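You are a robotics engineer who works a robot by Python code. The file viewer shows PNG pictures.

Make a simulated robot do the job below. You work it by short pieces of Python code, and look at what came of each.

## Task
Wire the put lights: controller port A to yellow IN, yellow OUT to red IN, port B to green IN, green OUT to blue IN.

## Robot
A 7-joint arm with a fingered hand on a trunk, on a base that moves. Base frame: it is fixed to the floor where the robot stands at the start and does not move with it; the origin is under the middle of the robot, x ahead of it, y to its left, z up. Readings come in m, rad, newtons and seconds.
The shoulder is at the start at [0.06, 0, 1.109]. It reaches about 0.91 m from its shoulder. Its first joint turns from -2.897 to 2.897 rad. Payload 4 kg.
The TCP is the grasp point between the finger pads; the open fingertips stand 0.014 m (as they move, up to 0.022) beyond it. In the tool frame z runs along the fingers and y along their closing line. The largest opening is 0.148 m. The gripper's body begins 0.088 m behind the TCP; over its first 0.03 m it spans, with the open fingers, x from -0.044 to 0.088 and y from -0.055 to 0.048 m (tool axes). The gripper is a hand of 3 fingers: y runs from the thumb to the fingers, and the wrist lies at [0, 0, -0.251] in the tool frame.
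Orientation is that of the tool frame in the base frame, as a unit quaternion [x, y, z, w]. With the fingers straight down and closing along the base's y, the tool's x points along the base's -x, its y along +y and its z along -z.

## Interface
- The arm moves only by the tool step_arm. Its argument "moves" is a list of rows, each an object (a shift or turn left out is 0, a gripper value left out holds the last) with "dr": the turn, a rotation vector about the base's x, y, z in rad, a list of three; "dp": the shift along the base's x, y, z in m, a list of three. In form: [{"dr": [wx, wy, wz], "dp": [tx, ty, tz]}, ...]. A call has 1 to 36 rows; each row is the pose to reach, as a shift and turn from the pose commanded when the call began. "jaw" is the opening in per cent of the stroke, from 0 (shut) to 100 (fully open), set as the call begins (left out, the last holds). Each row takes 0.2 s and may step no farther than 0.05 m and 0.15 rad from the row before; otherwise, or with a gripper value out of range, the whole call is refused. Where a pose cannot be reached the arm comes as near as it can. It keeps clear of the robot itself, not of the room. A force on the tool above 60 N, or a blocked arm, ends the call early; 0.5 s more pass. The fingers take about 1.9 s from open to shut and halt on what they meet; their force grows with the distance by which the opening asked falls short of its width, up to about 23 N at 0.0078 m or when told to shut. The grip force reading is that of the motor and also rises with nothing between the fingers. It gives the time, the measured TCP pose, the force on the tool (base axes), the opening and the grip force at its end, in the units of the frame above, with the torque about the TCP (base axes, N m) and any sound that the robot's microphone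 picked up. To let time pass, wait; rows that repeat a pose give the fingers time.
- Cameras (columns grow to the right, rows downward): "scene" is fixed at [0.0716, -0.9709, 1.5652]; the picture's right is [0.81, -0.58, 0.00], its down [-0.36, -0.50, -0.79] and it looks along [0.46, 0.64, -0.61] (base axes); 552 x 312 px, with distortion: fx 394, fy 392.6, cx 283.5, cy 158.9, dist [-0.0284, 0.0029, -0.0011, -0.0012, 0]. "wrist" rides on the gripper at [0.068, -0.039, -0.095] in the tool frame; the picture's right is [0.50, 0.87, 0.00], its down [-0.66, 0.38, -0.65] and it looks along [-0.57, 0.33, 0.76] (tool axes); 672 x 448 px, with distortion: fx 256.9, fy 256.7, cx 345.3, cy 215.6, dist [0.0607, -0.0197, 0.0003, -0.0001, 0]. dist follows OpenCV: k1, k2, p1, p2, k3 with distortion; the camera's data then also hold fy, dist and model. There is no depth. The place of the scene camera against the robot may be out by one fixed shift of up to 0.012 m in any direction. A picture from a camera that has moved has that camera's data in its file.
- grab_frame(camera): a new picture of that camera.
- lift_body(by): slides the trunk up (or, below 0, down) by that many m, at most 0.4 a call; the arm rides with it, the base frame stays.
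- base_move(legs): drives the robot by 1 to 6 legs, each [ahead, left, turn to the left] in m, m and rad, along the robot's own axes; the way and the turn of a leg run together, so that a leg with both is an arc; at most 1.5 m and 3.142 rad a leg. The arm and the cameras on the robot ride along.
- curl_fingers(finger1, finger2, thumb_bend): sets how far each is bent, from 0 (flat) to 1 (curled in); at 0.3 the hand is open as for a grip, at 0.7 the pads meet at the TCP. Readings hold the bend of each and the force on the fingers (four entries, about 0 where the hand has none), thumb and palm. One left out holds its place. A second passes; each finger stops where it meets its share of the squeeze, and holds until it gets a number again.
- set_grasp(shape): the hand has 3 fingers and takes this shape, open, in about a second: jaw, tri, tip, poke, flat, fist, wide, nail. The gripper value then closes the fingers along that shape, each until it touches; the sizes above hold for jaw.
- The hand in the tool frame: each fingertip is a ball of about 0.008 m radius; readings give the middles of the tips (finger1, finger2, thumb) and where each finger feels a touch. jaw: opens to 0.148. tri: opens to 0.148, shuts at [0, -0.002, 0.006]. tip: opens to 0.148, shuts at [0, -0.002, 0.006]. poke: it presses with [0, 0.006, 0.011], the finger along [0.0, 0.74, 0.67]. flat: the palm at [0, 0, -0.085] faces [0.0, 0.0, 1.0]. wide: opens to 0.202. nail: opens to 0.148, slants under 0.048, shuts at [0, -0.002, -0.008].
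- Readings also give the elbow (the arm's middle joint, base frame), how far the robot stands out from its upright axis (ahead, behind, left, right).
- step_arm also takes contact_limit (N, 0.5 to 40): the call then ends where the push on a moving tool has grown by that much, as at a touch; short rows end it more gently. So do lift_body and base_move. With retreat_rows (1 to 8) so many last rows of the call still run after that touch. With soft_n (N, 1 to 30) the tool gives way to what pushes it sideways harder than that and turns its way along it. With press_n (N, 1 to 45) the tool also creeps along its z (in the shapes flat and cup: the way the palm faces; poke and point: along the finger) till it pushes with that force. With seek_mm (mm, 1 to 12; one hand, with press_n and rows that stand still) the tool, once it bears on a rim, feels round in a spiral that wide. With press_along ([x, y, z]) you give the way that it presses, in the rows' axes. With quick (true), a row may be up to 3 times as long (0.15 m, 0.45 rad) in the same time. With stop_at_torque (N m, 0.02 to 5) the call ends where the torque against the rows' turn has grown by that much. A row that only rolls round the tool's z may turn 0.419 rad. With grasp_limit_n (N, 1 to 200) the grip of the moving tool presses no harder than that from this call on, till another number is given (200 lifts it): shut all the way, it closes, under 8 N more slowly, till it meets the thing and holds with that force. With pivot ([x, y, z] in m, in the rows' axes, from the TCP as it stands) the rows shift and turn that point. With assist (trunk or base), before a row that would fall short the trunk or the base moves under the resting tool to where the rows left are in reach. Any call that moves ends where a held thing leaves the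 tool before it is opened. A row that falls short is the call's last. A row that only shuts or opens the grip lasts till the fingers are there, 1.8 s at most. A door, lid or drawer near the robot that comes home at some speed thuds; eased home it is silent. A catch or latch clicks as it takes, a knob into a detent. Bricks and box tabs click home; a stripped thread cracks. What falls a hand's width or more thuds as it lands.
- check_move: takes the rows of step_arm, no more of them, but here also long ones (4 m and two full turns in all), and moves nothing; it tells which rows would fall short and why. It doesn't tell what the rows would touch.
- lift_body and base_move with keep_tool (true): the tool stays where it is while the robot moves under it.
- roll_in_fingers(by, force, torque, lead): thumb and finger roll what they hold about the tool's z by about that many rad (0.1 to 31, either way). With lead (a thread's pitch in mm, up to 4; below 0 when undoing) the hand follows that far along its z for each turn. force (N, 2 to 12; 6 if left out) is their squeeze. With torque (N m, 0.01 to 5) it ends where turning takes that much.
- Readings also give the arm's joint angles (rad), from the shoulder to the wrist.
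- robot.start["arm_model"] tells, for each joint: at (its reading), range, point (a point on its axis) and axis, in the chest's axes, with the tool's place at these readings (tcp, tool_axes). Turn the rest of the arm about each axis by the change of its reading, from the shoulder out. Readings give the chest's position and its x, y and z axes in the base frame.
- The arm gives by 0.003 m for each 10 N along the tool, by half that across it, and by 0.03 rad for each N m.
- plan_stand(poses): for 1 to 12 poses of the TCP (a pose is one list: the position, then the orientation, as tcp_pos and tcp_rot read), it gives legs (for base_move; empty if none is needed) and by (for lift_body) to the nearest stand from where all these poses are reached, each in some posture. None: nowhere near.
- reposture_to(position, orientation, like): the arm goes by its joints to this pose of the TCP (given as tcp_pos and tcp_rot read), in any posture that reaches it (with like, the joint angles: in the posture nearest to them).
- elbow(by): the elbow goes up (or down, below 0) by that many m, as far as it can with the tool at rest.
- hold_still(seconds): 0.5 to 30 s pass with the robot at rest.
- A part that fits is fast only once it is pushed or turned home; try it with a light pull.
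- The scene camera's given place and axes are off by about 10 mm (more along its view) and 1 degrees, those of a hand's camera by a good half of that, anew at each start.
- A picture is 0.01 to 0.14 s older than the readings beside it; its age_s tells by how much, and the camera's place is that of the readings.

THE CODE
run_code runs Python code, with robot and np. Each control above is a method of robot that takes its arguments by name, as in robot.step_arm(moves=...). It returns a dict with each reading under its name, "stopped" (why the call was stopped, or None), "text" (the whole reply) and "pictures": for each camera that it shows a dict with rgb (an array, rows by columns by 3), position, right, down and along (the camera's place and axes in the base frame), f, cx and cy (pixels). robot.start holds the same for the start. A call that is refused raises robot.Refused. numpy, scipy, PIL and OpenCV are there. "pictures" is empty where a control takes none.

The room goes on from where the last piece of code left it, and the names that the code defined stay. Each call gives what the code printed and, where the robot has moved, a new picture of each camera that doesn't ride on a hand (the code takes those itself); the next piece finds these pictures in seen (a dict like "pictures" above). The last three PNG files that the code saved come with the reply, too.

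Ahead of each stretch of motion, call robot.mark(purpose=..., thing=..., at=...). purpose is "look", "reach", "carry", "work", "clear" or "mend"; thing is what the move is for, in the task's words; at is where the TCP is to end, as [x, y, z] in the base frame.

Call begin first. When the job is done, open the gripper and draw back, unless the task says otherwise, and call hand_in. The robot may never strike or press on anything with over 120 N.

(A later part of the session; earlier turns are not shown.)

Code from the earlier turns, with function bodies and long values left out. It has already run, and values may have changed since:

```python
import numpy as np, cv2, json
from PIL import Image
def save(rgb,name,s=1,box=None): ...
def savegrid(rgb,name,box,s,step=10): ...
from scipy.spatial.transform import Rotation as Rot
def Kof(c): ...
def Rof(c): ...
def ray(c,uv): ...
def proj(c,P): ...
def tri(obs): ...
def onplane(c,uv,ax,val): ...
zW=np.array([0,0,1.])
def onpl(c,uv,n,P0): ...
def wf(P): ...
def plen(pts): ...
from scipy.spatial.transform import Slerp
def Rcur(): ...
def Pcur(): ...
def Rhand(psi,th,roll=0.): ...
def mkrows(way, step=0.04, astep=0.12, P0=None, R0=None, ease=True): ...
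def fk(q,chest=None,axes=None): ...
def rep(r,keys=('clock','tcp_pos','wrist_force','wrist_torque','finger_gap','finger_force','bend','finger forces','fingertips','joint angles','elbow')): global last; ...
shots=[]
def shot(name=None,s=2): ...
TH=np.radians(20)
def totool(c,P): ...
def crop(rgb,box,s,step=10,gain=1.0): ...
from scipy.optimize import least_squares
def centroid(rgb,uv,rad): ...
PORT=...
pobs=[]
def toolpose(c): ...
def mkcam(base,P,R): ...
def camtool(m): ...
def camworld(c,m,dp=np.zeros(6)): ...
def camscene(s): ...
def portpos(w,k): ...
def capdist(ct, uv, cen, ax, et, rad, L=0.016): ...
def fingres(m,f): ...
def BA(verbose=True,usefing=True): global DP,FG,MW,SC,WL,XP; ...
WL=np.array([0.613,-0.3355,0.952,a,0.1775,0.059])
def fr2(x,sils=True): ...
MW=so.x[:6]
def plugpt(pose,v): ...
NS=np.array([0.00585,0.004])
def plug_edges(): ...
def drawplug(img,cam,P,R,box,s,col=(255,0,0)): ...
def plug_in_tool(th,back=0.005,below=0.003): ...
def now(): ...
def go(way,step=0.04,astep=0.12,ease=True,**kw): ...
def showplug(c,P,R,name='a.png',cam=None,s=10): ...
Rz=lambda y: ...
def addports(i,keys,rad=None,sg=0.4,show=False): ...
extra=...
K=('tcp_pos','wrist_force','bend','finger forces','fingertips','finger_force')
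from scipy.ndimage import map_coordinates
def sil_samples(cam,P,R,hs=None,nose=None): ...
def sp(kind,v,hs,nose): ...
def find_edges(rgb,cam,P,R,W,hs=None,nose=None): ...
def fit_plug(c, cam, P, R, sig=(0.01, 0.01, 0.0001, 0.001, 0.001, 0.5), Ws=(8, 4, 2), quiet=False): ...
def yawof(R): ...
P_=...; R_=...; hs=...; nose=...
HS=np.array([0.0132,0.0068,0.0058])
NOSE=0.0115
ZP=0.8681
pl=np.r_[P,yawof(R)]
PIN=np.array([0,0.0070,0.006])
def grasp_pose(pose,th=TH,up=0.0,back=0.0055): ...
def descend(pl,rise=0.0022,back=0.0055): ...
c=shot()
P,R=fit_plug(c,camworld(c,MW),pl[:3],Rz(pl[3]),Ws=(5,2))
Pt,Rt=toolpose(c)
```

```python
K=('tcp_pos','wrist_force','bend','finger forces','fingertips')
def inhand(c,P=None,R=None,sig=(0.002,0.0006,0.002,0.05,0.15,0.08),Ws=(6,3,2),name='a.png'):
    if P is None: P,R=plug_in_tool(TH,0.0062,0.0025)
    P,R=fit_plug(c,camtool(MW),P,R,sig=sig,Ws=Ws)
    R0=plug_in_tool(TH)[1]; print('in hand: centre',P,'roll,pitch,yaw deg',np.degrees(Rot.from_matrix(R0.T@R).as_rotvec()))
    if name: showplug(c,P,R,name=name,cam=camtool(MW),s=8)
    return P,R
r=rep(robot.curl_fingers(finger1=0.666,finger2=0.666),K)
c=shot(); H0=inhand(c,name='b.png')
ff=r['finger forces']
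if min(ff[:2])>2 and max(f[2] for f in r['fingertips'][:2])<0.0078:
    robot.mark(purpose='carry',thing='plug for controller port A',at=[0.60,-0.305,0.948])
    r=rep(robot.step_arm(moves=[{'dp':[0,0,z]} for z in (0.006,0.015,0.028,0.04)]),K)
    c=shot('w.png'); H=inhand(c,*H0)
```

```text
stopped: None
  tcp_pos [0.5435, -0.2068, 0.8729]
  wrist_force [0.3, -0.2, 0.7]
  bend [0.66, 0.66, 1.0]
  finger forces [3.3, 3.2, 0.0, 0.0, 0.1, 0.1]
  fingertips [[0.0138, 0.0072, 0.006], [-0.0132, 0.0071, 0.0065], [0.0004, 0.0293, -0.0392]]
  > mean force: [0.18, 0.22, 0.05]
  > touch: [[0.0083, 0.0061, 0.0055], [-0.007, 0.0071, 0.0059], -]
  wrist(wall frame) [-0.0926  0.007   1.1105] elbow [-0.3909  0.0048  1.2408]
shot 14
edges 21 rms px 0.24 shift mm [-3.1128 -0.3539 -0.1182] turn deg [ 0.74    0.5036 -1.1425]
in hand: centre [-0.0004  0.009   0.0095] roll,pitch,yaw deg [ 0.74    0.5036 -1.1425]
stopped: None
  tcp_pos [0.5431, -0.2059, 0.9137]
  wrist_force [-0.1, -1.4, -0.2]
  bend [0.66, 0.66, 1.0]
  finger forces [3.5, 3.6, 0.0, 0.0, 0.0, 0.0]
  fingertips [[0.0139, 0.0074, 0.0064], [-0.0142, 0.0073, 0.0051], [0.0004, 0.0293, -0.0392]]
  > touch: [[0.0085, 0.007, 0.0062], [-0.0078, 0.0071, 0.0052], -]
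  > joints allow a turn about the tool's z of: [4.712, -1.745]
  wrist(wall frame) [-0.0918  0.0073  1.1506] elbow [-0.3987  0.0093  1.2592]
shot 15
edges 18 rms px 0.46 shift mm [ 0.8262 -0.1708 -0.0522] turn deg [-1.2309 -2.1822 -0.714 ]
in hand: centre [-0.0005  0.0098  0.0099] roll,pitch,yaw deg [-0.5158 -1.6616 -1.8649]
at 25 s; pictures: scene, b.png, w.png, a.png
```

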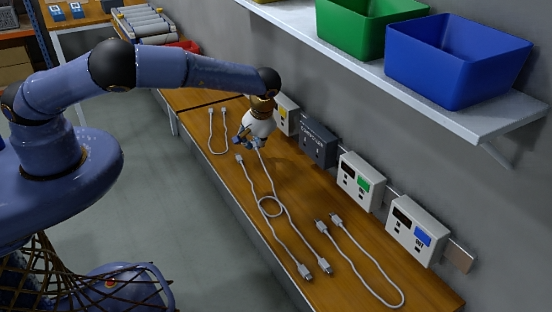

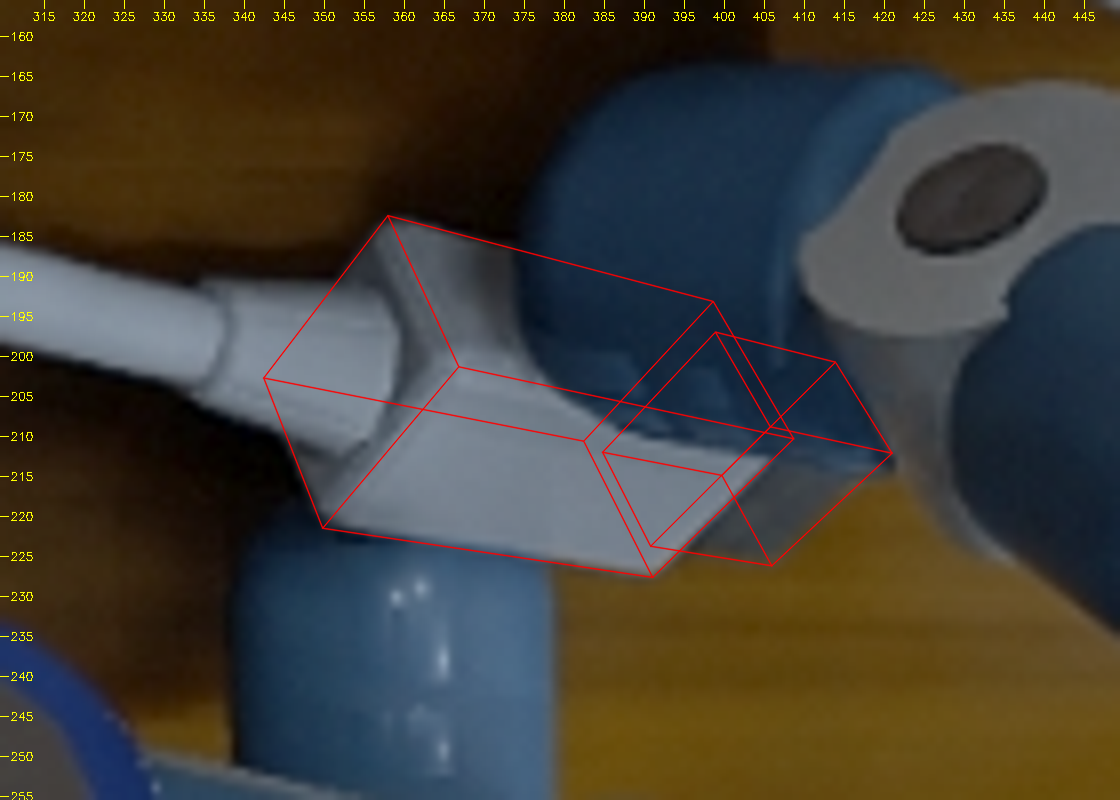

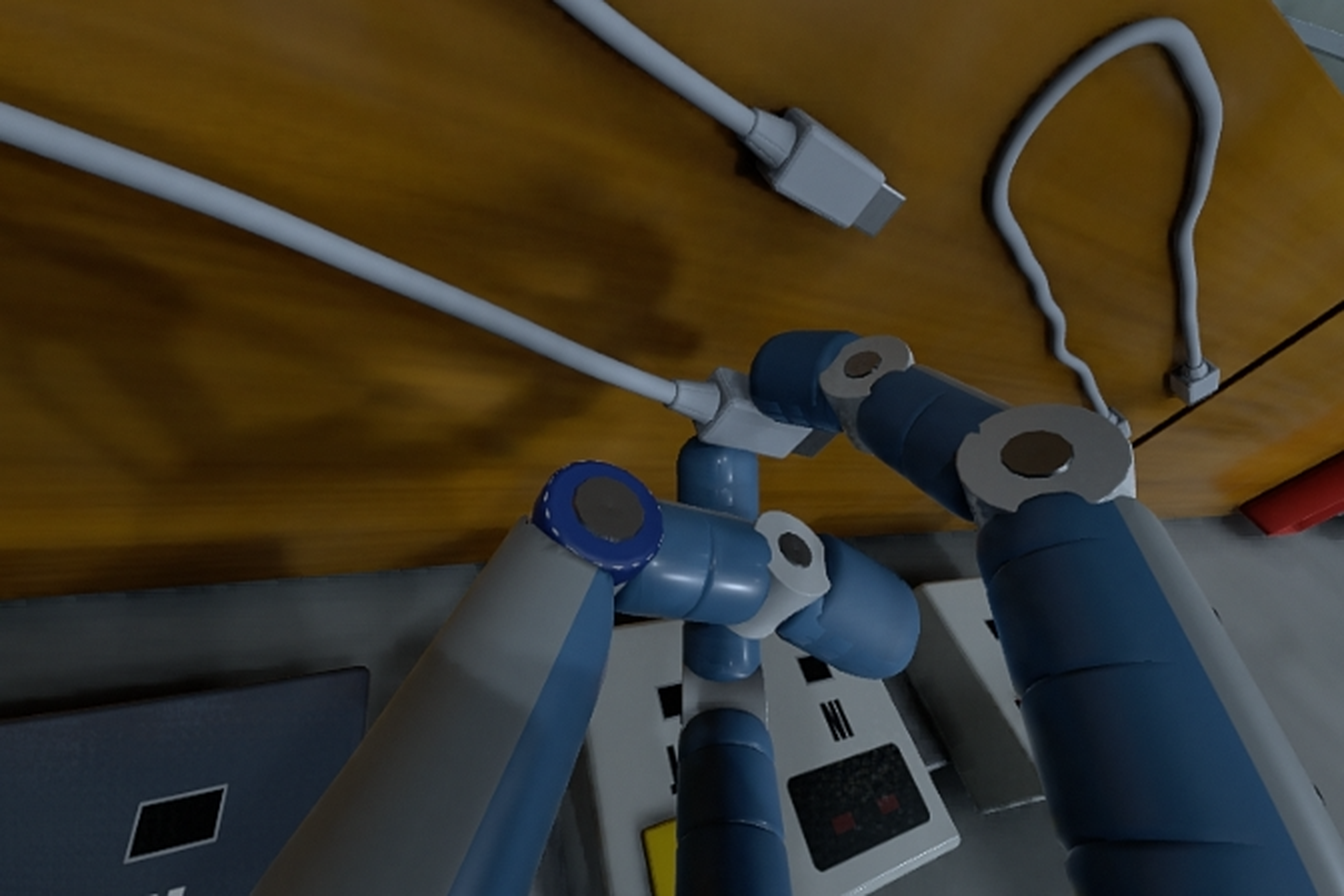

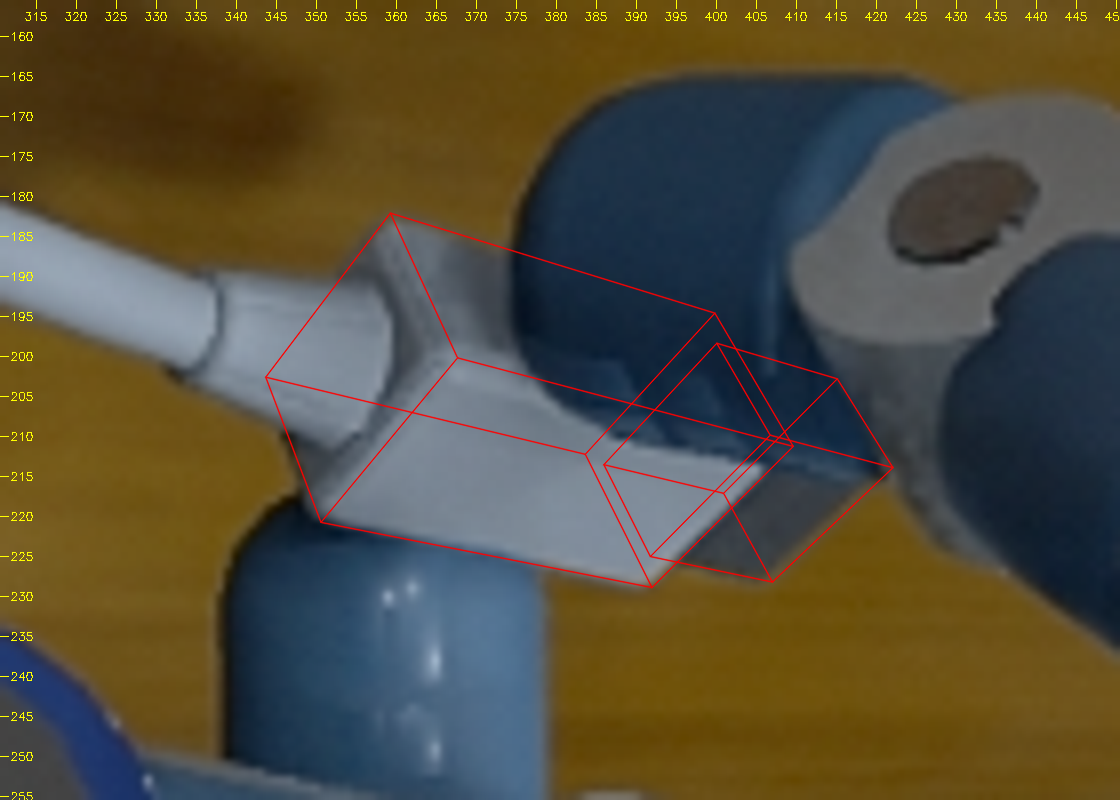

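```python
def fit_plug(c,cam,P,R,sig=(0.01,0.01,1e-4,1e-3,1e-3,0.5),Ws=(8,4,2),quiet=False,piv=np.zeros(3),man=()):
    x=np.zeros(6); sig=np.array(sig); piv=np.array(piv)
    def pose(x):
        Rd=Rot.from_rotvec(x[3:]).as_matrix(); return P+R@(x[:3]+piv-Rd@piv),R@Rd
    for W in Ws:
        fe=find_edges(c['rgb'],cam,*pose(x),W) if W else []
        if len(fe)<5 and not man: print('too few edges',len(fe)); return pose(x)
        for v,uv in man: fe+= [('p',np.array(v),np.array(uv),np.array([1.,0])),('p',np.array(v),np.array(uv),np.array([0,1.]))]
        pts=np.array([v if k=='p' else sp(k,v,HS,NOSE) for k,v,_,_ in fe]); U=np.array([f[2] for f in fe]); N=np.array([f[3] for f in fe])
        def fu(x):
            Q,RR=pose(x); return np.r_[((proj(cam,Q+pts@RR.T)-U)*N).sum(1)/0.6,x/sig]
        so=least_squares(fu,x,x_scale=[1e-3]*3+[0.03]*3,loss='soft_l1'); x=so.x
    if not quiet: print('edges',len(fe),'rms px',np.round(np.sqrt(np.mean(so.fun[:-6]**2))*0.6,2),'shift mm',x[:3]*1000,'turn deg',np.degrees(x[3:]))
    return pose(x)
def hand_report(P,R):
    R0=plug_in_tool(TH)[1]; print('in hand: centre',P,'pinch in plug',R.T@(PIN-P),'roll,pitch,yaw deg',np.degrees(Rot.from_matrix(R0.T@R).as_rotvec()))
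def gripped(c,pl,name='b.png'):
    # plug still flat on the bench, between the closed fingers
    Pt,Rt=toolpose(c); Rh=Rt.T@Rz(pl[3]); Ph=PIN+Rh@np.array([0.0045,0,-0.0025])
    P,R=fit_plug(c,camtool(MW),Ph,Rh,sig=(0.003,0.0006,0.0004,0.01,0.005,0.06),Ws=(6,3,2)); hand_report(P,R)
    if name: showplug(c,P,R,name=name,cam=camtool(MW),s=8)
    return P,R
def inhand(c,H,name='a.png',man=(),Ws=(6,3,2),sig=(0.0005,0.0003,0.0004,0.03,0.2,0.02)):
    P,R=fit_plug(c,camtool(MW),*H,sig=sig,Ws=Ws,piv=H[1].T@(PIN-H[0]),man=man); hand_report(P,R)
    if name: showplug(c,P,R,name=name,cam=camtool(MW),s=8)
    return P,R
H0=gripped(shots[14],pl,None); H=inhand(shots[15],H0,None)
def wallaxes(): return np.array([np.cos(WL[3]),-np.sin(WL[3]),0]),np.array([np.sin(WL[3]),np.cos(WL[3]),0])
def port_pose(key,H,gap,off=(0,0)):
    n,t=wallaxes(); Rw=Rz(-WL[3]); Pw=portpos(WL,key)-n*(gap+NOSE+HS[0])+t*off[0]+zW*off[1]
    R=Rw@H[1].T; return Pw-R@H[0],R
Pp,Rp=port_pose('A',H,0.018); P0,R0=now()
Rm=Slerp([0,1],Rot.from_matrix([R0,Rp]))(0.5).as_matrix()
way=[(np.array([0.560,-0.255,0.942]),Rm),(Pp,Rp)]; print(Pp)
r=go(way,step=0.025,astep=0.11)
c=shot('w.png')
```

```text
edges 21 rms px 0.27 shift mm [-1.4185 -0.3998 -0.1932] turn deg [ 0.0916  0.134  -0.9448]
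in hand: centre [-0.0004  0.009   0.0096] pinch in plug [-0.0031  0.0004  0.0027] roll,pitch,yaw deg [ 0.2974  0.1014 -0.8191]
edges 19 rms px 0.48 shift mm [0.534  0.0252 0.0487] turn deg [-0.3081 -1.9759 -0.8834]
in hand: centre [-0.0004  0.0096  0.0096] pinch in plug [-0.0036  0.0003  0.0027] roll,pitch,yaw deg [-0.0257 -1.87   -1.7072]
[ 0.5825 -0.3038  0.9502]
stopped: None
  clock 28.6
  tcp_pos [0.5828, -0.304, 0.9504]
  wrist_force [1.3, -0.5, -0.2]
  wrist_torque [-0.02, -0.03, 0.0]
  finger forces [3.6, 3.6, 0.0, 0.1, 0.1, 0.0]
  fingertips [[0.0135, 0.0079, 0.0064], [-0.0142, 0.0073, 0.0051], [0.0004, 0.0293, -0.0392]]
  joint angles [-1.995, -0.915, -2.224, 1.454, -0.738, 0.836, -0.056]
  > touch: [[0.0067, 0.0078, 0.0058], [-0.0075, 0.007, 0.0062], -]
  > joints allow a turn about the tool's z of: [3.316, -3.142]
  wrist(wall frame) [-0.112  -0.0046  1.1879] elbow [-0.4178  0.0235  1.2956]
  rows 13 off by mm [0.3733 0.1197 0.6775] deg [ 0.1597 -0.0928  0.1976]
shot 16
at 29 s; pictures: scene, w.png
```

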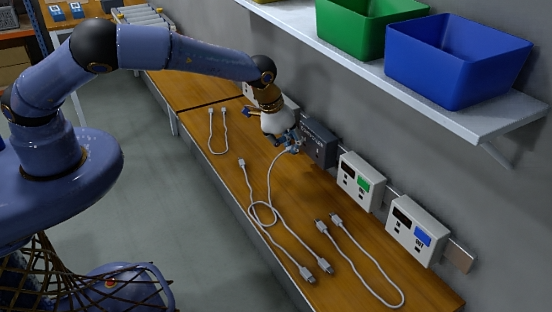

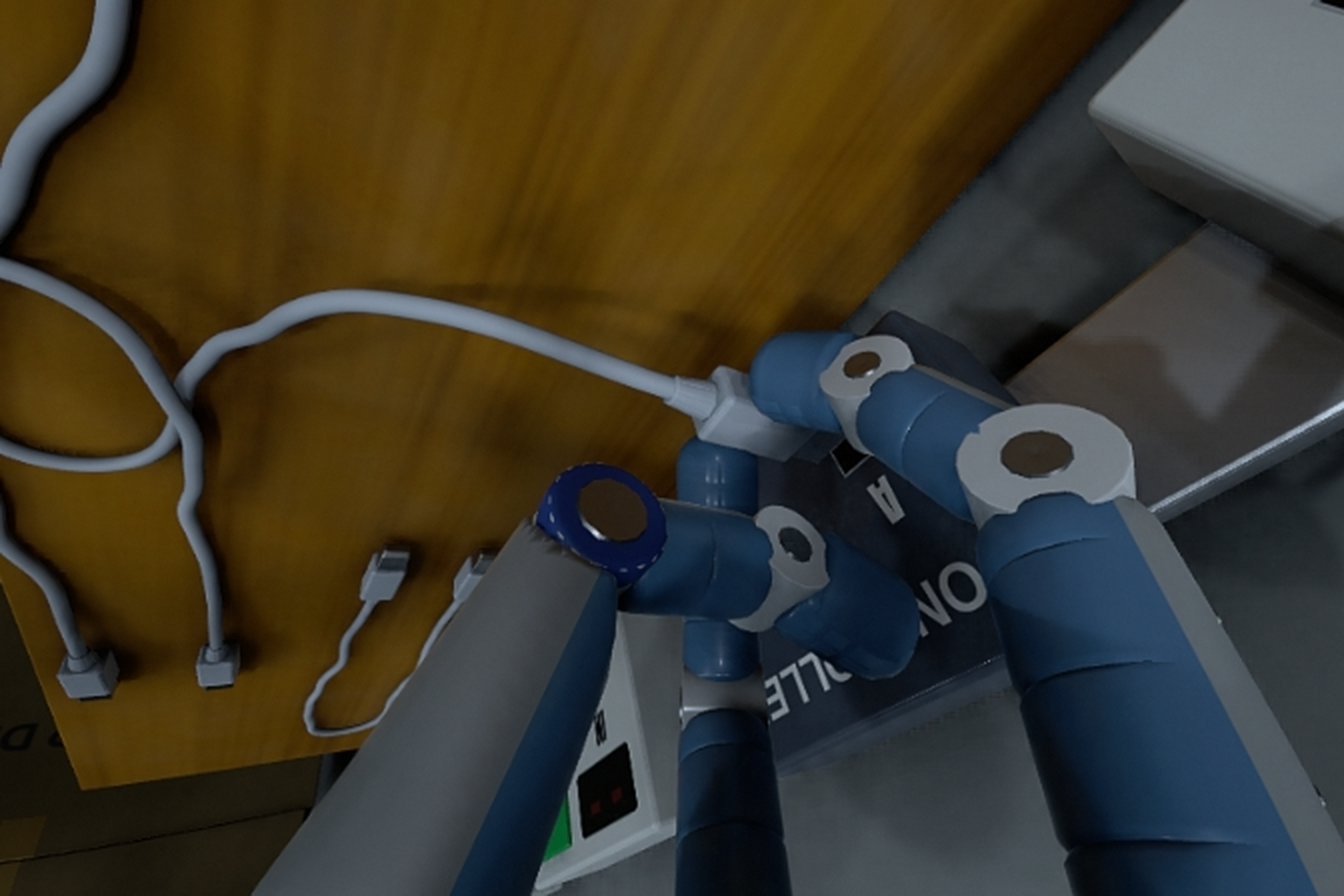

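```python
def drawport(img,cam,key,box,s,col=(0,255,0)):
    n,t=wallaxes(); Pp=portpos(WL,key); u=(proj(cam,[Pp+t*0.00685*a_+zW*0.00495*b_ for a_,b_ in((-1,-1),(1,-1),(1,1),(-1,1))])-box[:2]+0.5)*s
    cv2.polylines(img,[np.round(u*16).astype(np.int32)],True,col,1,cv2.LINE_AA,4)
def showport(c,key,H,name='a.png',box=(325,165,475,275),s=9,gain=1.7,m=None):
    box=np.array(box); img=crop(c['rgb'],box,s,step=5,gain=gain)
    if H is not None: drawplug(img,camtool(MW),*H,box,s)
    for k in ([key] if isinstance(key,str) else key): drawport(img,camworld(c,MW),k,box,s)
    Image.fromarray(img).save(name)
showport(c,['A','B'],H)
Image.fromarray(crop(c['rgb'],(325,165,475,275),9,step=5,gain=1.9)).save('b.png')
savegrid(seen['scene']['rgb'],'c.png',(230,95,350,215),8)
```

```text
at 29 s; pictures: a.png, b.png, c.png
```

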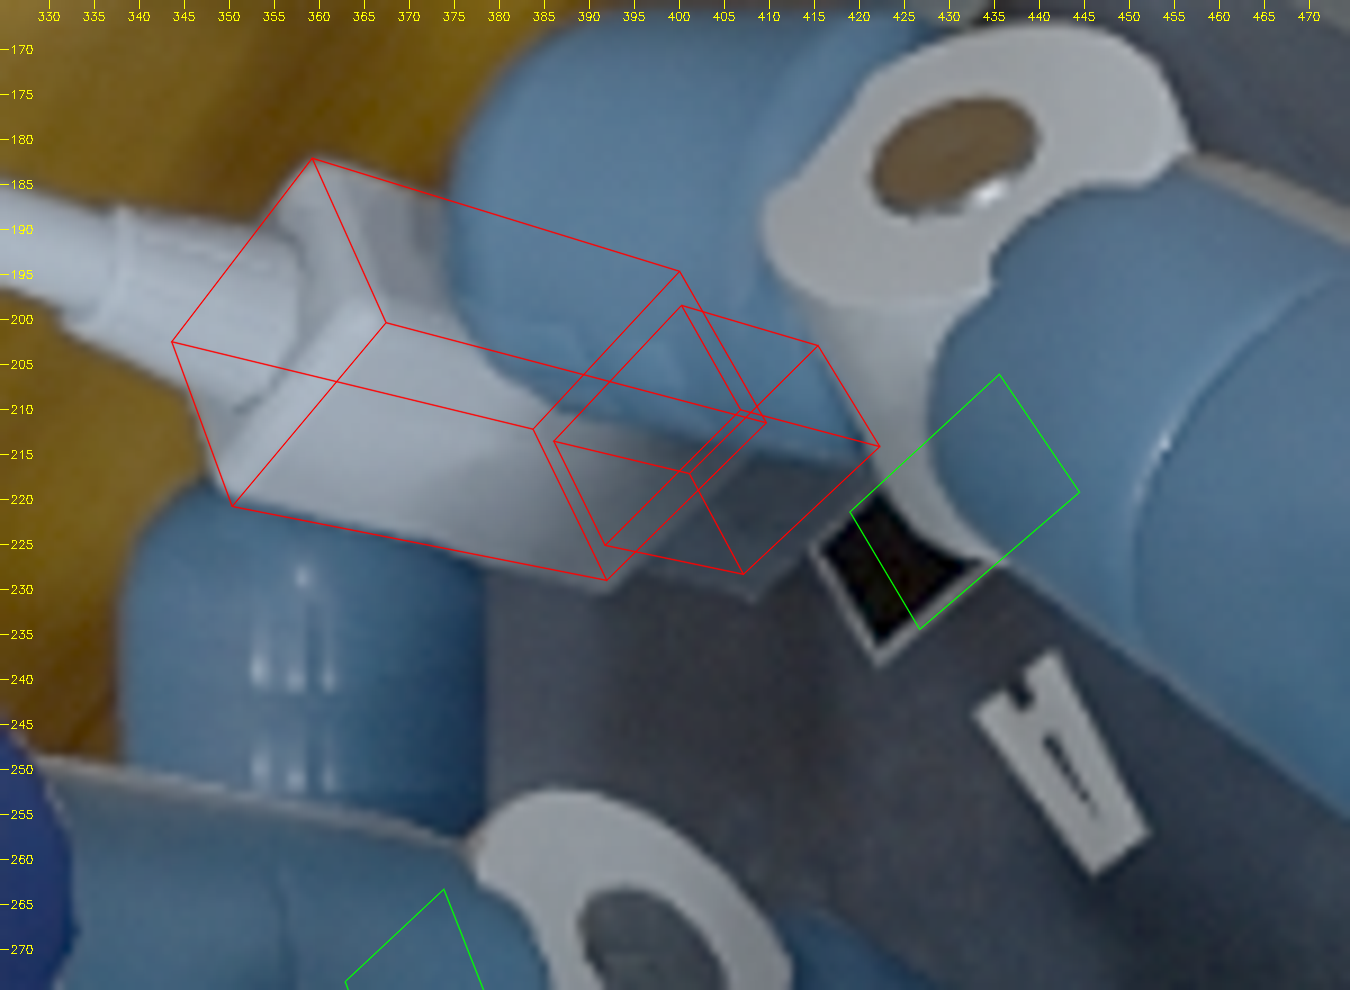

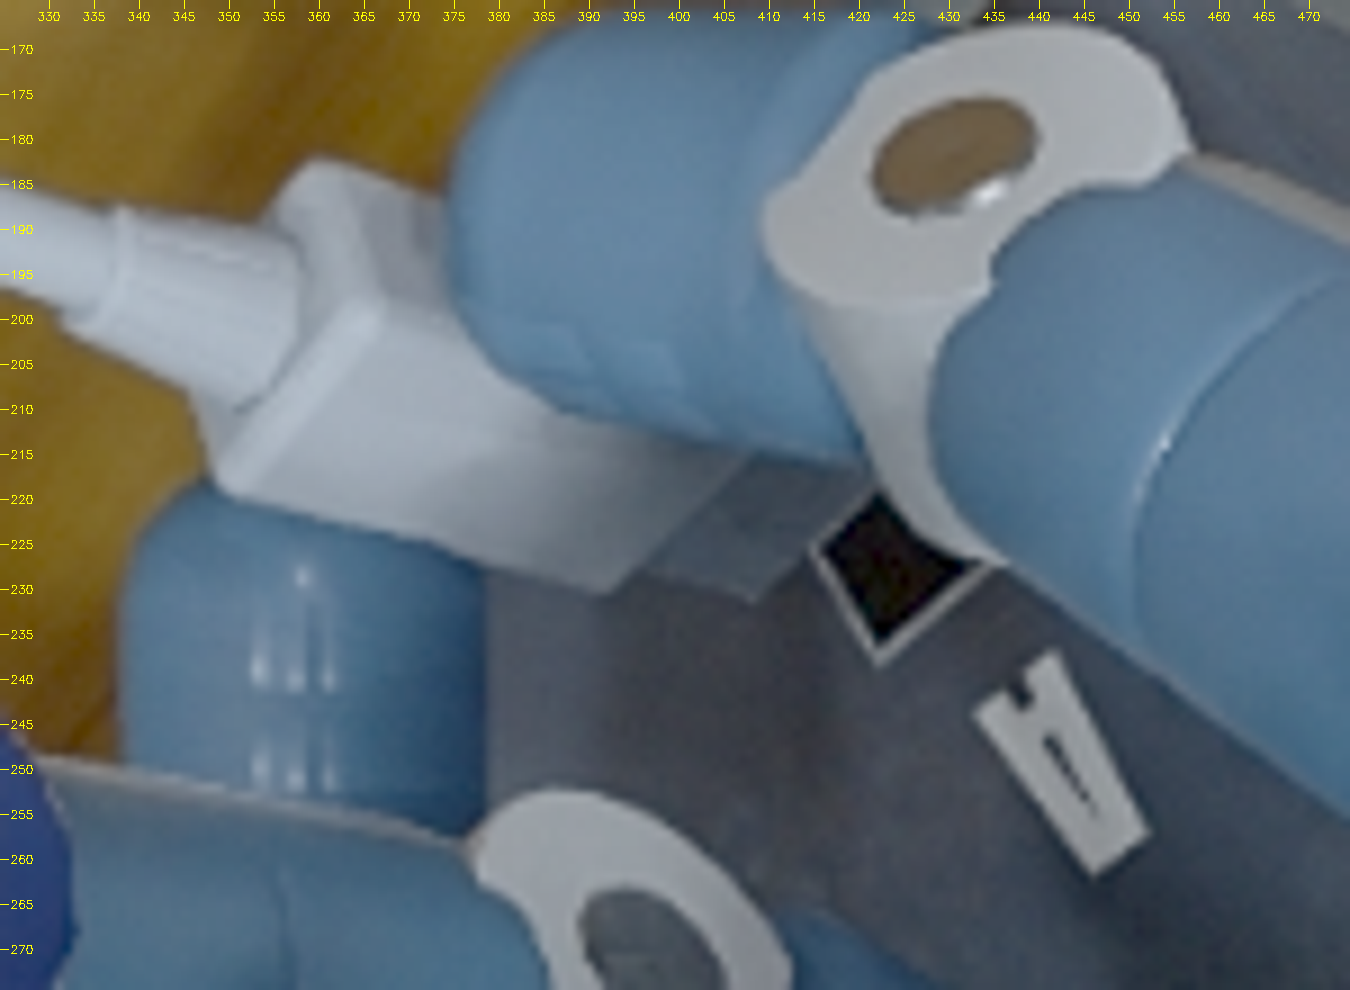

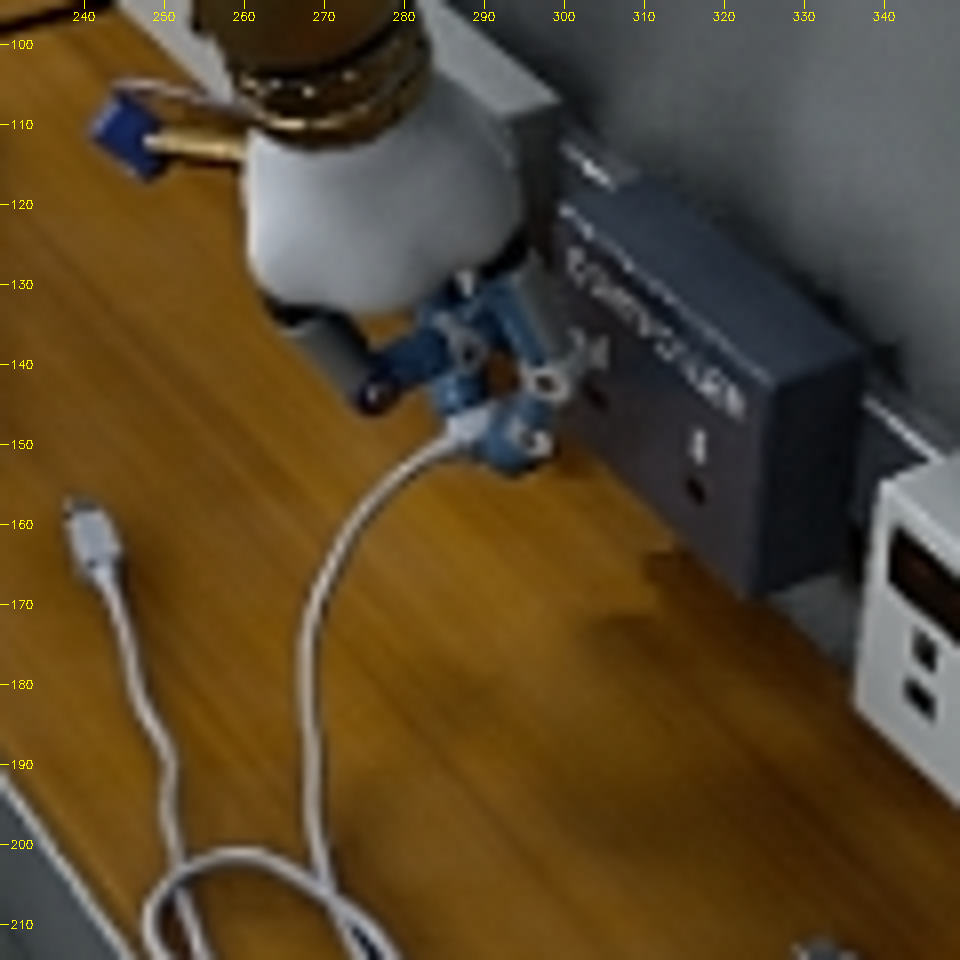

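```python
def portpos(w,k):
    dt=dz=0
    if not isinstance(k,str): k,dt,dz=k
    i,j=PORT[k]; t=np.array([np.sin(w[3]),np.cos(w[3]),0]); return w[:3]+t*(i*w[4]+j*w[5]/2+dt)+zW*dz
FW,FH=0.00685,0.00495
pobs+=[(16,('A',-FW,-FH),(415.2,225.3),0.4),(16,('A',-FW,FH),(422.2,237.8),0.4)]
Image.fromarray(np.hstack([crop(shots[16]['rgb'],(520,0,672,130),5,gain=1.5),crop(shots[15]['rgb'],(45,350,175,448),5,gain=1.5)[:490].repeat(1,0)[np.clip(np.arange(650),0,489)]])).save('b.png')
addports(15,['A']); addports(13,['yIN'])
so=BA(); print(np.round(so.fun[12+6*len(DP):][:2*len(pobs)].reshape(-1,2)[-8:],1))
print(proj(camworld(shots[16],MW,DP[16]),XP['yBR']))
showport(c,['A','B'],H)
```

```text
15 A pred [ 92.9272 412.3251] diff [-4.3996 -1.7415]
13 yIN pred [435.0085 397.9293] diff [-1.4687 -1.339 ]
cost 36.92657634073564 257
mount [-0.0064 -0.0033  0.0082 -0.0006 -0.0104  0.0062] [0.0003 0.0003 0.0005 0.0011 0.0016 0.0015]
scene [-0.0003 -0.0106 -0.0009 -0.0044 -0.0129 -0.0037] [0.0075 0.0029 0.0067 0.0034 0.0104 0.0035]
wall [ 0.6326 -0.3401  0.9445  0.0944  0.1796  0.0597] [0.0006 0.0004 0.0005 0.0025 0.0005 0.0002]
fing [ 0.0214  0.036   0.0063  0.009   0.0093 -0.0032  0.0098  0.0101  0.0103 -0.2001 -0.3788  0.0005 -0.0003  0.8037  0.3086 -0.      0.      0.4271  0.5434
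  0.0007  0.0004  1.9302  1.1212 -0.0004 -0.0001]
0 [ 0.0604  0.2369  0.0026  0.9431 -0.1605  2.0009]
1 [-0.2405 -0.3804 -0.1552  0.1881  0.5609 -1.4487]
2 [-0.1355 -0.4936 -0.1616  0.0759  0.6003 -1.559 ]
3 [ 0.1602 -0.1933 -0.2425 -0.4812  0.4123 -0.1087]
4 [-0.0297 -0.1537  0.0683  0.2726 -0.1165 -0.1655]
13 [-0.0371  0.0387  0.5923  0.4594 -0.7899  0.0974]
15 [ 0.205   0.3616  0.5477 -0.8389 -0.5101  0.7434]
16 [ 0.0152  0.6792 -0.5528  0.1329  0.3814  0.3837]
[[-0.2 -0.3]
 [-0.1 -0.2]
 [-0.4  0.4]
 [ 0.2 -0.2]
 [-0.6 -1.4]
 [ 0.8  0.1]
 [ 0.4  0.5]
 [ 0.3  0.6]]
[[547.2604  49.922 ]]
at 29 s; pictures: b.png, a.png
```

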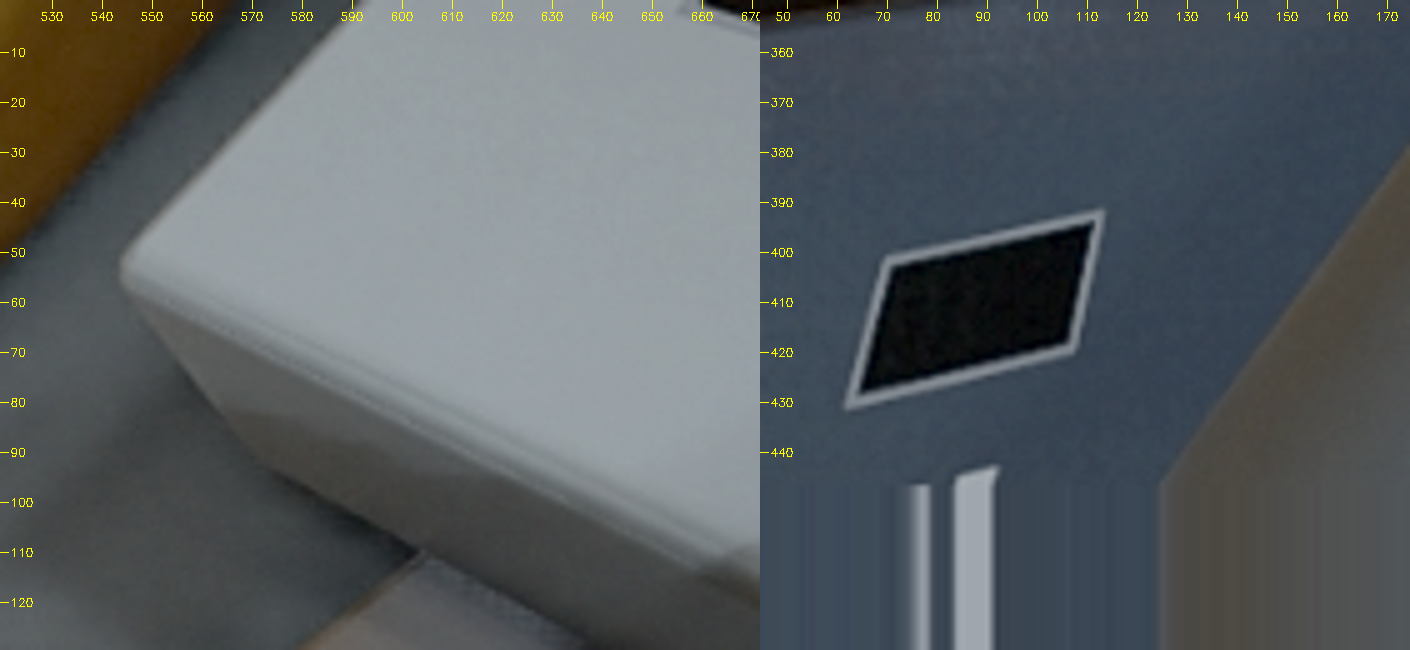

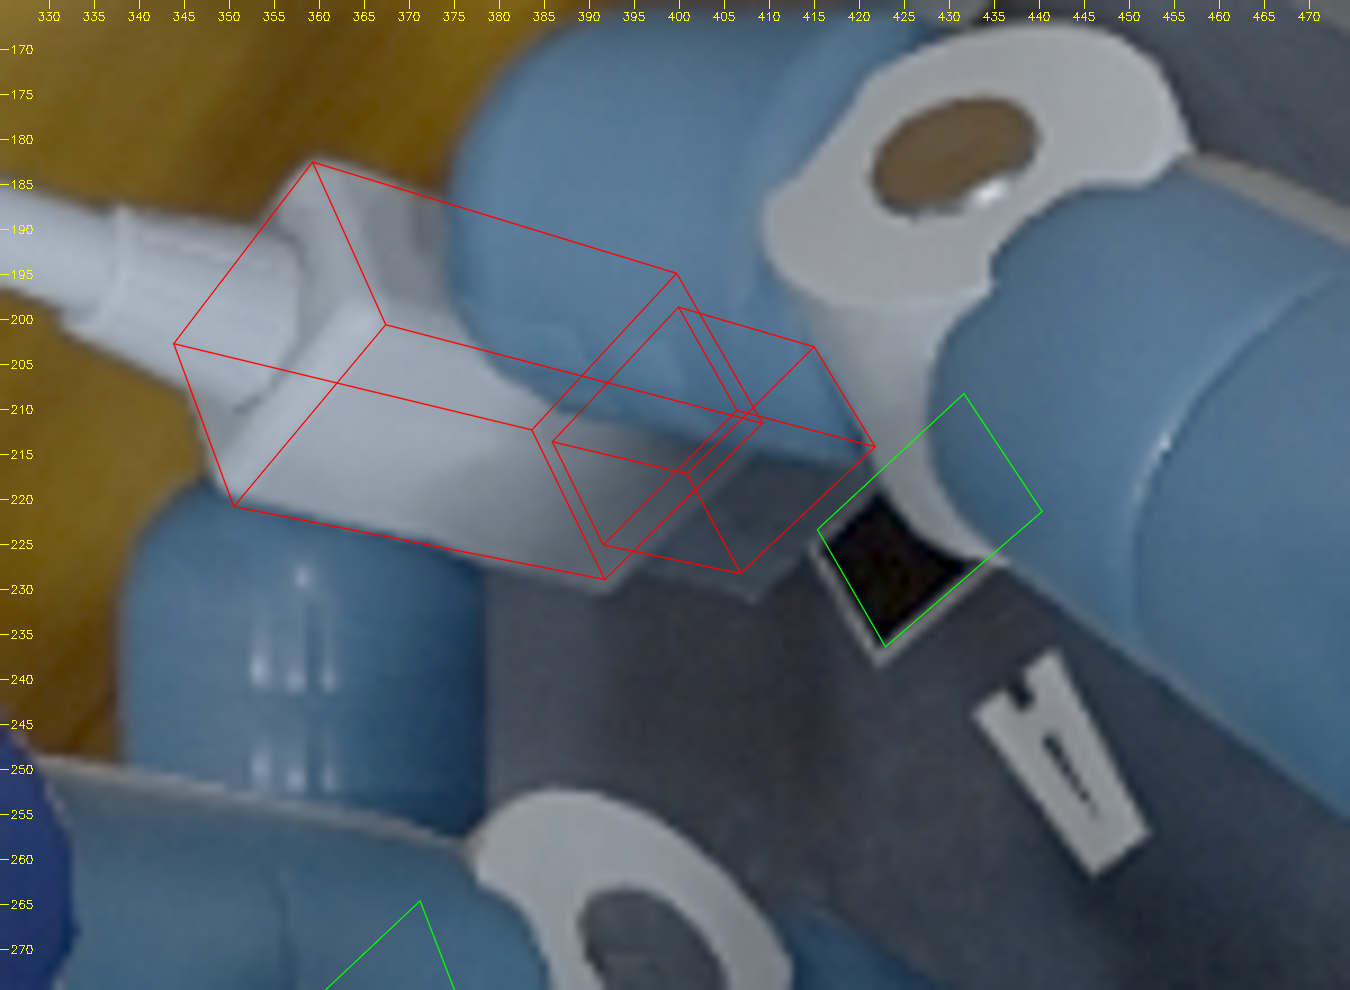

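```python
extra+=[('yBR',16,(544.5,52.5),1.5)]
addports(12,['A']); addports(3,['yIN'])
MWf=MW.copy()
so=BA(usefing=False)
cNT=np.array([HS[0]+NOSE,-NS[0],NS[1]]); cFT=np.array([HS[0],-HS[1],HS[2]]); cRT=np.array([-HS[0],-HS[1],HS[2]]); cRB=np.array([-HS[0],HS[1],-HS[2]])
for k,v in XP.items():
    if k[0]=='b': print(k,v)
```

```text
Traceback (most recent call last):
  File "code35", line 3, in <module>
    addports(12,['A']); addports(3,['yIN'])
    ~~~~~~~~^^^^^^^^^^
  File "code19", line 6, in addports
    rd=int(np.abs(cs-u).max()+4); uv=np.array(centroid(shots[i]['rgb'],u,rd))
                                              ~~~~~~~~^^^^^^^^^^^^^^^^^^^^^^
  File "code10", line 12, in centroid
    return (float((wgt*X).sum()/wgt.sum()),float((wgt*Y).sum()/wgt.sum()))
                   ~~~^~
ValueError: operands could not be broadcast together with shapes (55,63) (63,63)
at 29 s; pictures: none, as the robot has not moved
```

```python
MWf=MW.copy()
so=BA(usefing=False)
cNT=np.array([HS[0]+NOSE,-NS[0],NS[1]]); cFT=np.array([HS[0],-HS[1],HS[2]]); cRT=np.array([-HS[0],-HS[1],HS[2]]); cRB=np.array([-HS[0],HS[1],-HS[2]])
for k,v in XP.items():
    if k[0]=='b': print(k,v)
```

```text
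cost 13.76409413371754 259
mount [-0.0063 -0.0015 -0.0018 -0.0001 -0.0091  0.0096] [0.0008 0.0016 0.0039 0.0012 0.0019 0.0034]
scene [-0.0025 -0.0117  0.0057 -0.0038 -0.016  -0.0047] [0.0076 0.0032 0.0073 0.0034 0.0106 0.0044]
wall [ 0.6323 -0.3421  0.9538  0.0961  0.1795  0.0598] [0.0006 0.001  0.004  0.0039 0.0005 0.0003]
fing [ 0.0373  0.0282  0.0124  0.0092  0.0101 -0.0094  0.0104  0.0094  0.0074 -0.2574 -0.3763  0.0011 -0.0026  0.4267  0.4301 -0.0008 -0.0007  0.2581  0.6733
 -0.0009 -0.001   1.3784  1.2481 -0.0107 -0.0041]
0 [ 0.0812  0.047   0.0368  0.0313 -0.4998  0.383 ]
1 [-0.1961 -0.1002 -0.137   0.6552  0.4314 -0.5978]
2 [-0.1371 -0.1748 -0.1285  0.3729  0.4858 -0.7179]
3 [ 0.1231 -0.1831 -0.3731 -0.6164  0.5676 -0.0445]
4 [-0.0133 -0.1151 -0.0622  0.0868  0.1076 -0.0905]
13 [-0.0327  0.0375  0.4112  0.3276 -0.6081  0.0901]
15 [ 0.2417  0.6378  0.4005 -0.8501 -0.3376  1.0554]
16 [-0.0597 -0.0086 -0.1055  0.0344  0.097  -0.0681]
b_bLF [ 0.5394 -0.1834  0.8733]
b_bLR [ 0.5342 -0.2097  0.8737]
b_nL [ 0.5429 -0.1717  0.8822]
b_nR [ 0.5542 -0.1748  0.8828]
b_tRF [ 0.5534 -0.1856  0.8845]
b_tRR [ 0.5495 -0.2113  0.8838]
at 29 s; pictures: none, as the robot has not moved
```

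```python
MW=MWf.copy(); FG=np.array([0.0214,0.036,0.0063,0.009,0.0093,-0.0032,0.0098,0.0101,0.0103,-0.2,-0.3788,0.0005,-0.0003,0.8037,0.3086,0,0,0.4271,0.5434,0.0007,0.0004,1.93,1.1212,-0.0004,-0.0001])
WL=np.array([0.6326,-0.3401,0.9445,0.0944,0.1796,0.0597]); SC=np.array([-0.0003,-0.0106,-0.0009,-0.0044,-0.0129,-0.0037])
so=BA()
print('plug z from corners',np.mean([XP[k][2] for k in ('b_bLF','b_bLR','b_tRF','b_tRR')]))
H0=gripped(shots[14],pl,None)
H=inhand(shots[16],H0,man=[(cNT,(408.2,231.3)),(cFT,(391.8,230.8)),(cRT,(349.5,219.8)),(cRB,(359,181.5))],Ws=(0,2),name=None)
def nose_err(c,key,H,dp=np.zeros(6)):
    P,R=toolpose(c); R=Rot.from_rotvec(dp[3:]).as_matrix()@R; P=P+dp[:3]; n,t=wallaxes()
    N=P+R@(H[0]+H[1]@np.array([HS[0]+NOSE,0,0]))-portpos(WL,key); e=np.array([N@n,N@t,N[2]])
    print('nose - port (n,t,z) mm',e*1000,' plug roll,pitch,yaw deg',np.degrees(Rot.from_matrix(Rz(-WL[3]).T@R@H[1]).as_rotvec())); return e
nose_err(c,'A',H,DP[16]); showport(c,['A'],H)
```

```text
cost 37.43499436025605 259
mount [-0.0064 -0.0033  0.0081 -0.0005 -0.0103  0.0062] [0.0003 0.0003 0.0005 0.0011 0.0016 0.0015]
scene [ 0.0001 -0.0109 -0.0004 -0.0044 -0.0124 -0.0034] [0.0074 0.0028 0.0067 0.0034 0.0104 0.0035]
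wall [ 0.6326 -0.3402  0.9445  0.0941  0.1796  0.0597] [0.0006 0.0004 0.0005 0.0025 0.0005 0.0002]
fing [ 0.0214  0.036   0.0062  0.009   0.0093 -0.0032  0.0099  0.0101  0.0104 -0.1986 -0.3788  0.0006 -0.0003  0.8052  0.3084 -0.      0.      0.4279  0.5428
  0.0008  0.0004  1.9314  1.1208 -0.0004 -0.0002]
0 [ 0.0649  0.2352  0.0109  0.9225 -0.2448  2.0009]
1 [-0.2113 -0.4095 -0.1562  0.211   0.5187 -1.4225]
2 [-0.1349 -0.49   -0.152   0.0645  0.5707 -1.5687]
3 [ 0.1722 -0.2061 -0.2572 -0.4923  0.4405 -0.1571]
4 [-0.0183 -0.165   0.046   0.2733 -0.0717 -0.2081]
13 [-0.0279  0.0263  0.564   0.4558 -0.7549  0.0691]
15 [ 0.2105  0.3964  0.5257 -0.8309 -0.4912  0.7889]
16 [-0.0535  0.7509 -0.4764  0.168   0.3653  0.4538]
plug z from corners 0.8692004769721566
edges 21 rms px 0.25 shift mm [-1.6944 -0.1097  0.051 ] turn deg [ 0.033  -0.0085 -1.1766]
in hand: centre [-0.0001  0.0088  0.0093] pinch in plug [-0.0028  0.0001  0.0024] roll,pitch,yaw deg [ 0.2389 -0.0408 -1.0511]
edges 18 rms px 0.48 shift mm [ 0.0918 -0.0006  0.2358] turn deg [-0.7262 -6.1369 -0.4166]
in hand: centre [-0.0002  0.0093  0.0089] pinch in plug [-0.0029  0.0001  0.0022] roll,pitch,yaw deg [-0.5436 -6.17   -1.4798]
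nose - port (n,t,z) mm [-16.9012   3.0987   2.2267]  plug roll,pitch,yaw deg [-0.2628 -4.3646  0.5446]
at 29 s; pictures: a.png
```

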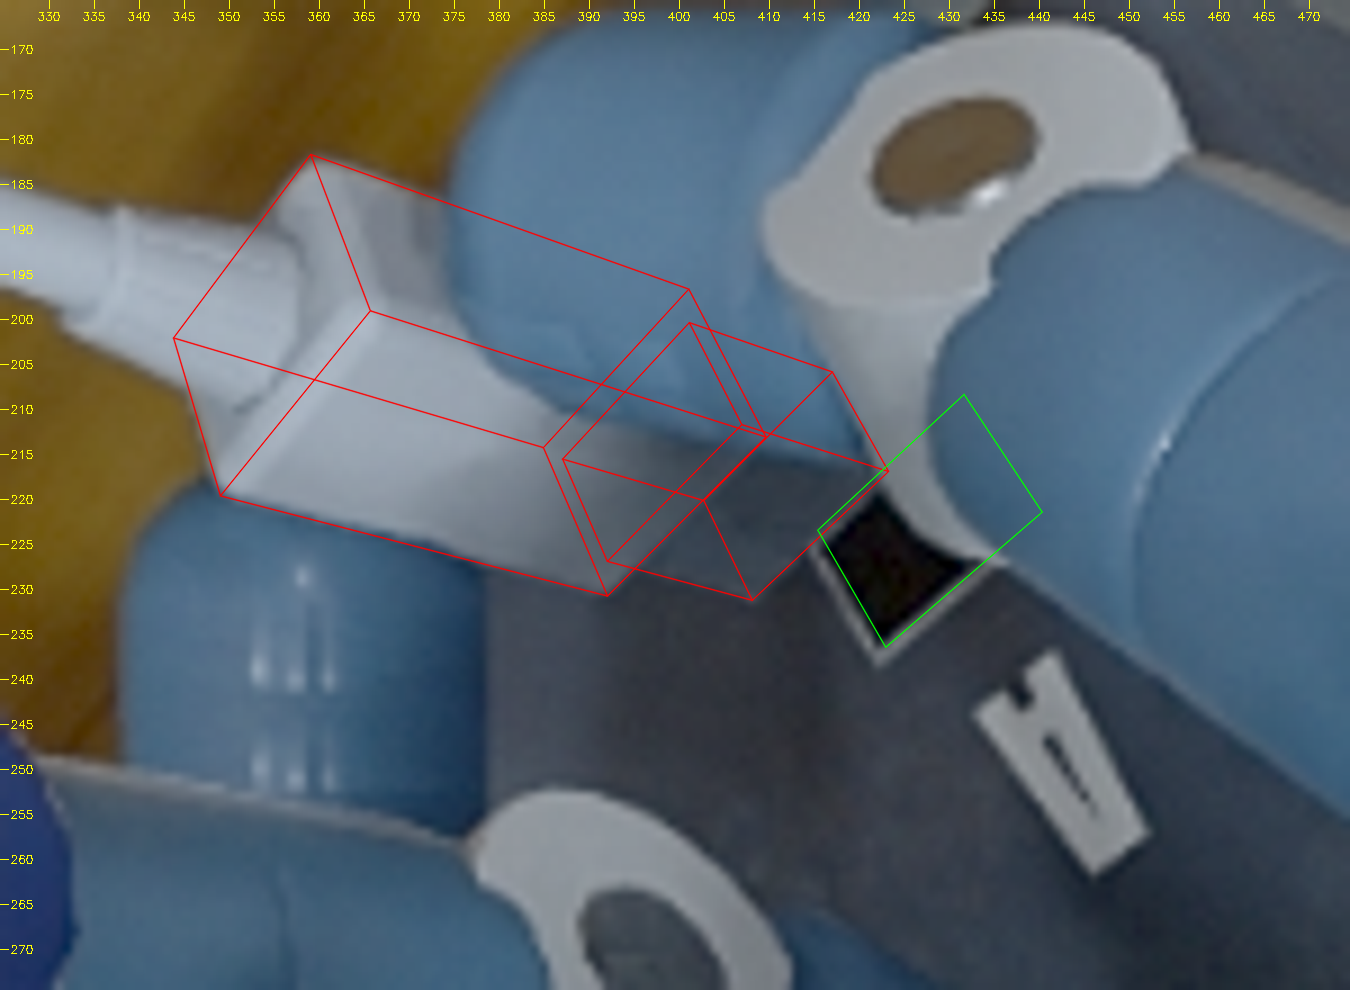

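```python
def pitched(H,deg):
    Rd=Rot.from_rotvec(H[1][:,1]*np.radians(-deg)).as_matrix(); return PIN+Rd@(H[0]-PIN),Rd@H[1]
def rel_go(c,dp,tgt,n=3,**kw):
    P,R=toolpose(c); R=Rot.from_rotvec(dp[3:]).as_matrix()@R; P=P+dp[:3]
    D=tgt[0]-P; dr=Rot.from_matrix(tgt[1]@R.T).as_rotvec()
    return rep(robot.step_arm(moves=[{'dp':(D*f).tolist(),'dr':(dr*f).tolist()} for f in np.linspace(0,1,n+1)[1:]],**kw),K)
Hn=pitched(H,1.2)
tg=port_pose('A',Hn,0.003); tg=(tg[0],tg[1])
r=rel_go(c,DP[16],tg,3)
c=shot(); nose_err(c,'A',Hn); showport(c,'A',Hn)
Image.fromarray(crop(c['rgb'],(325,165,475,275),9,step=5,gain=1.9)).save('b.png')
```

```text
stopped: None
  tcp_pos [0.5955, -0.3084, 0.9483]
  wrist_force [-0.3, -0.3, -0.4]
  bend [0.66, 0.66, 1.0]
  finger forces [3.5, 3.7, 0.0, 0.1, 0.1, 0.0]
  fingertips [[0.0135, 0.0079, 0.0064], [-0.0142, 0.0073, 0.0051], [0.0004, 0.0293, -0.0392]]
  > touch: [[0.0069, 0.008, 0.006], [-0.0079, 0.0071, 0.0062], -]
  > joints allow a turn about the tool's z of: [3.142, -3.142]
  wrist(wall frame) [-0.0735 -0.0091  1.1941] elbow [-0.3866  0.0311  1.2735]
shot 17
nose - port (n,t,z) mm [-2.6318 -1.6457 -1.2332]  plug roll,pitch,yaw deg [ 0.2582 -0.0517 -0.0845]
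at 30 s; pictures: scene, a.png, b.png
```

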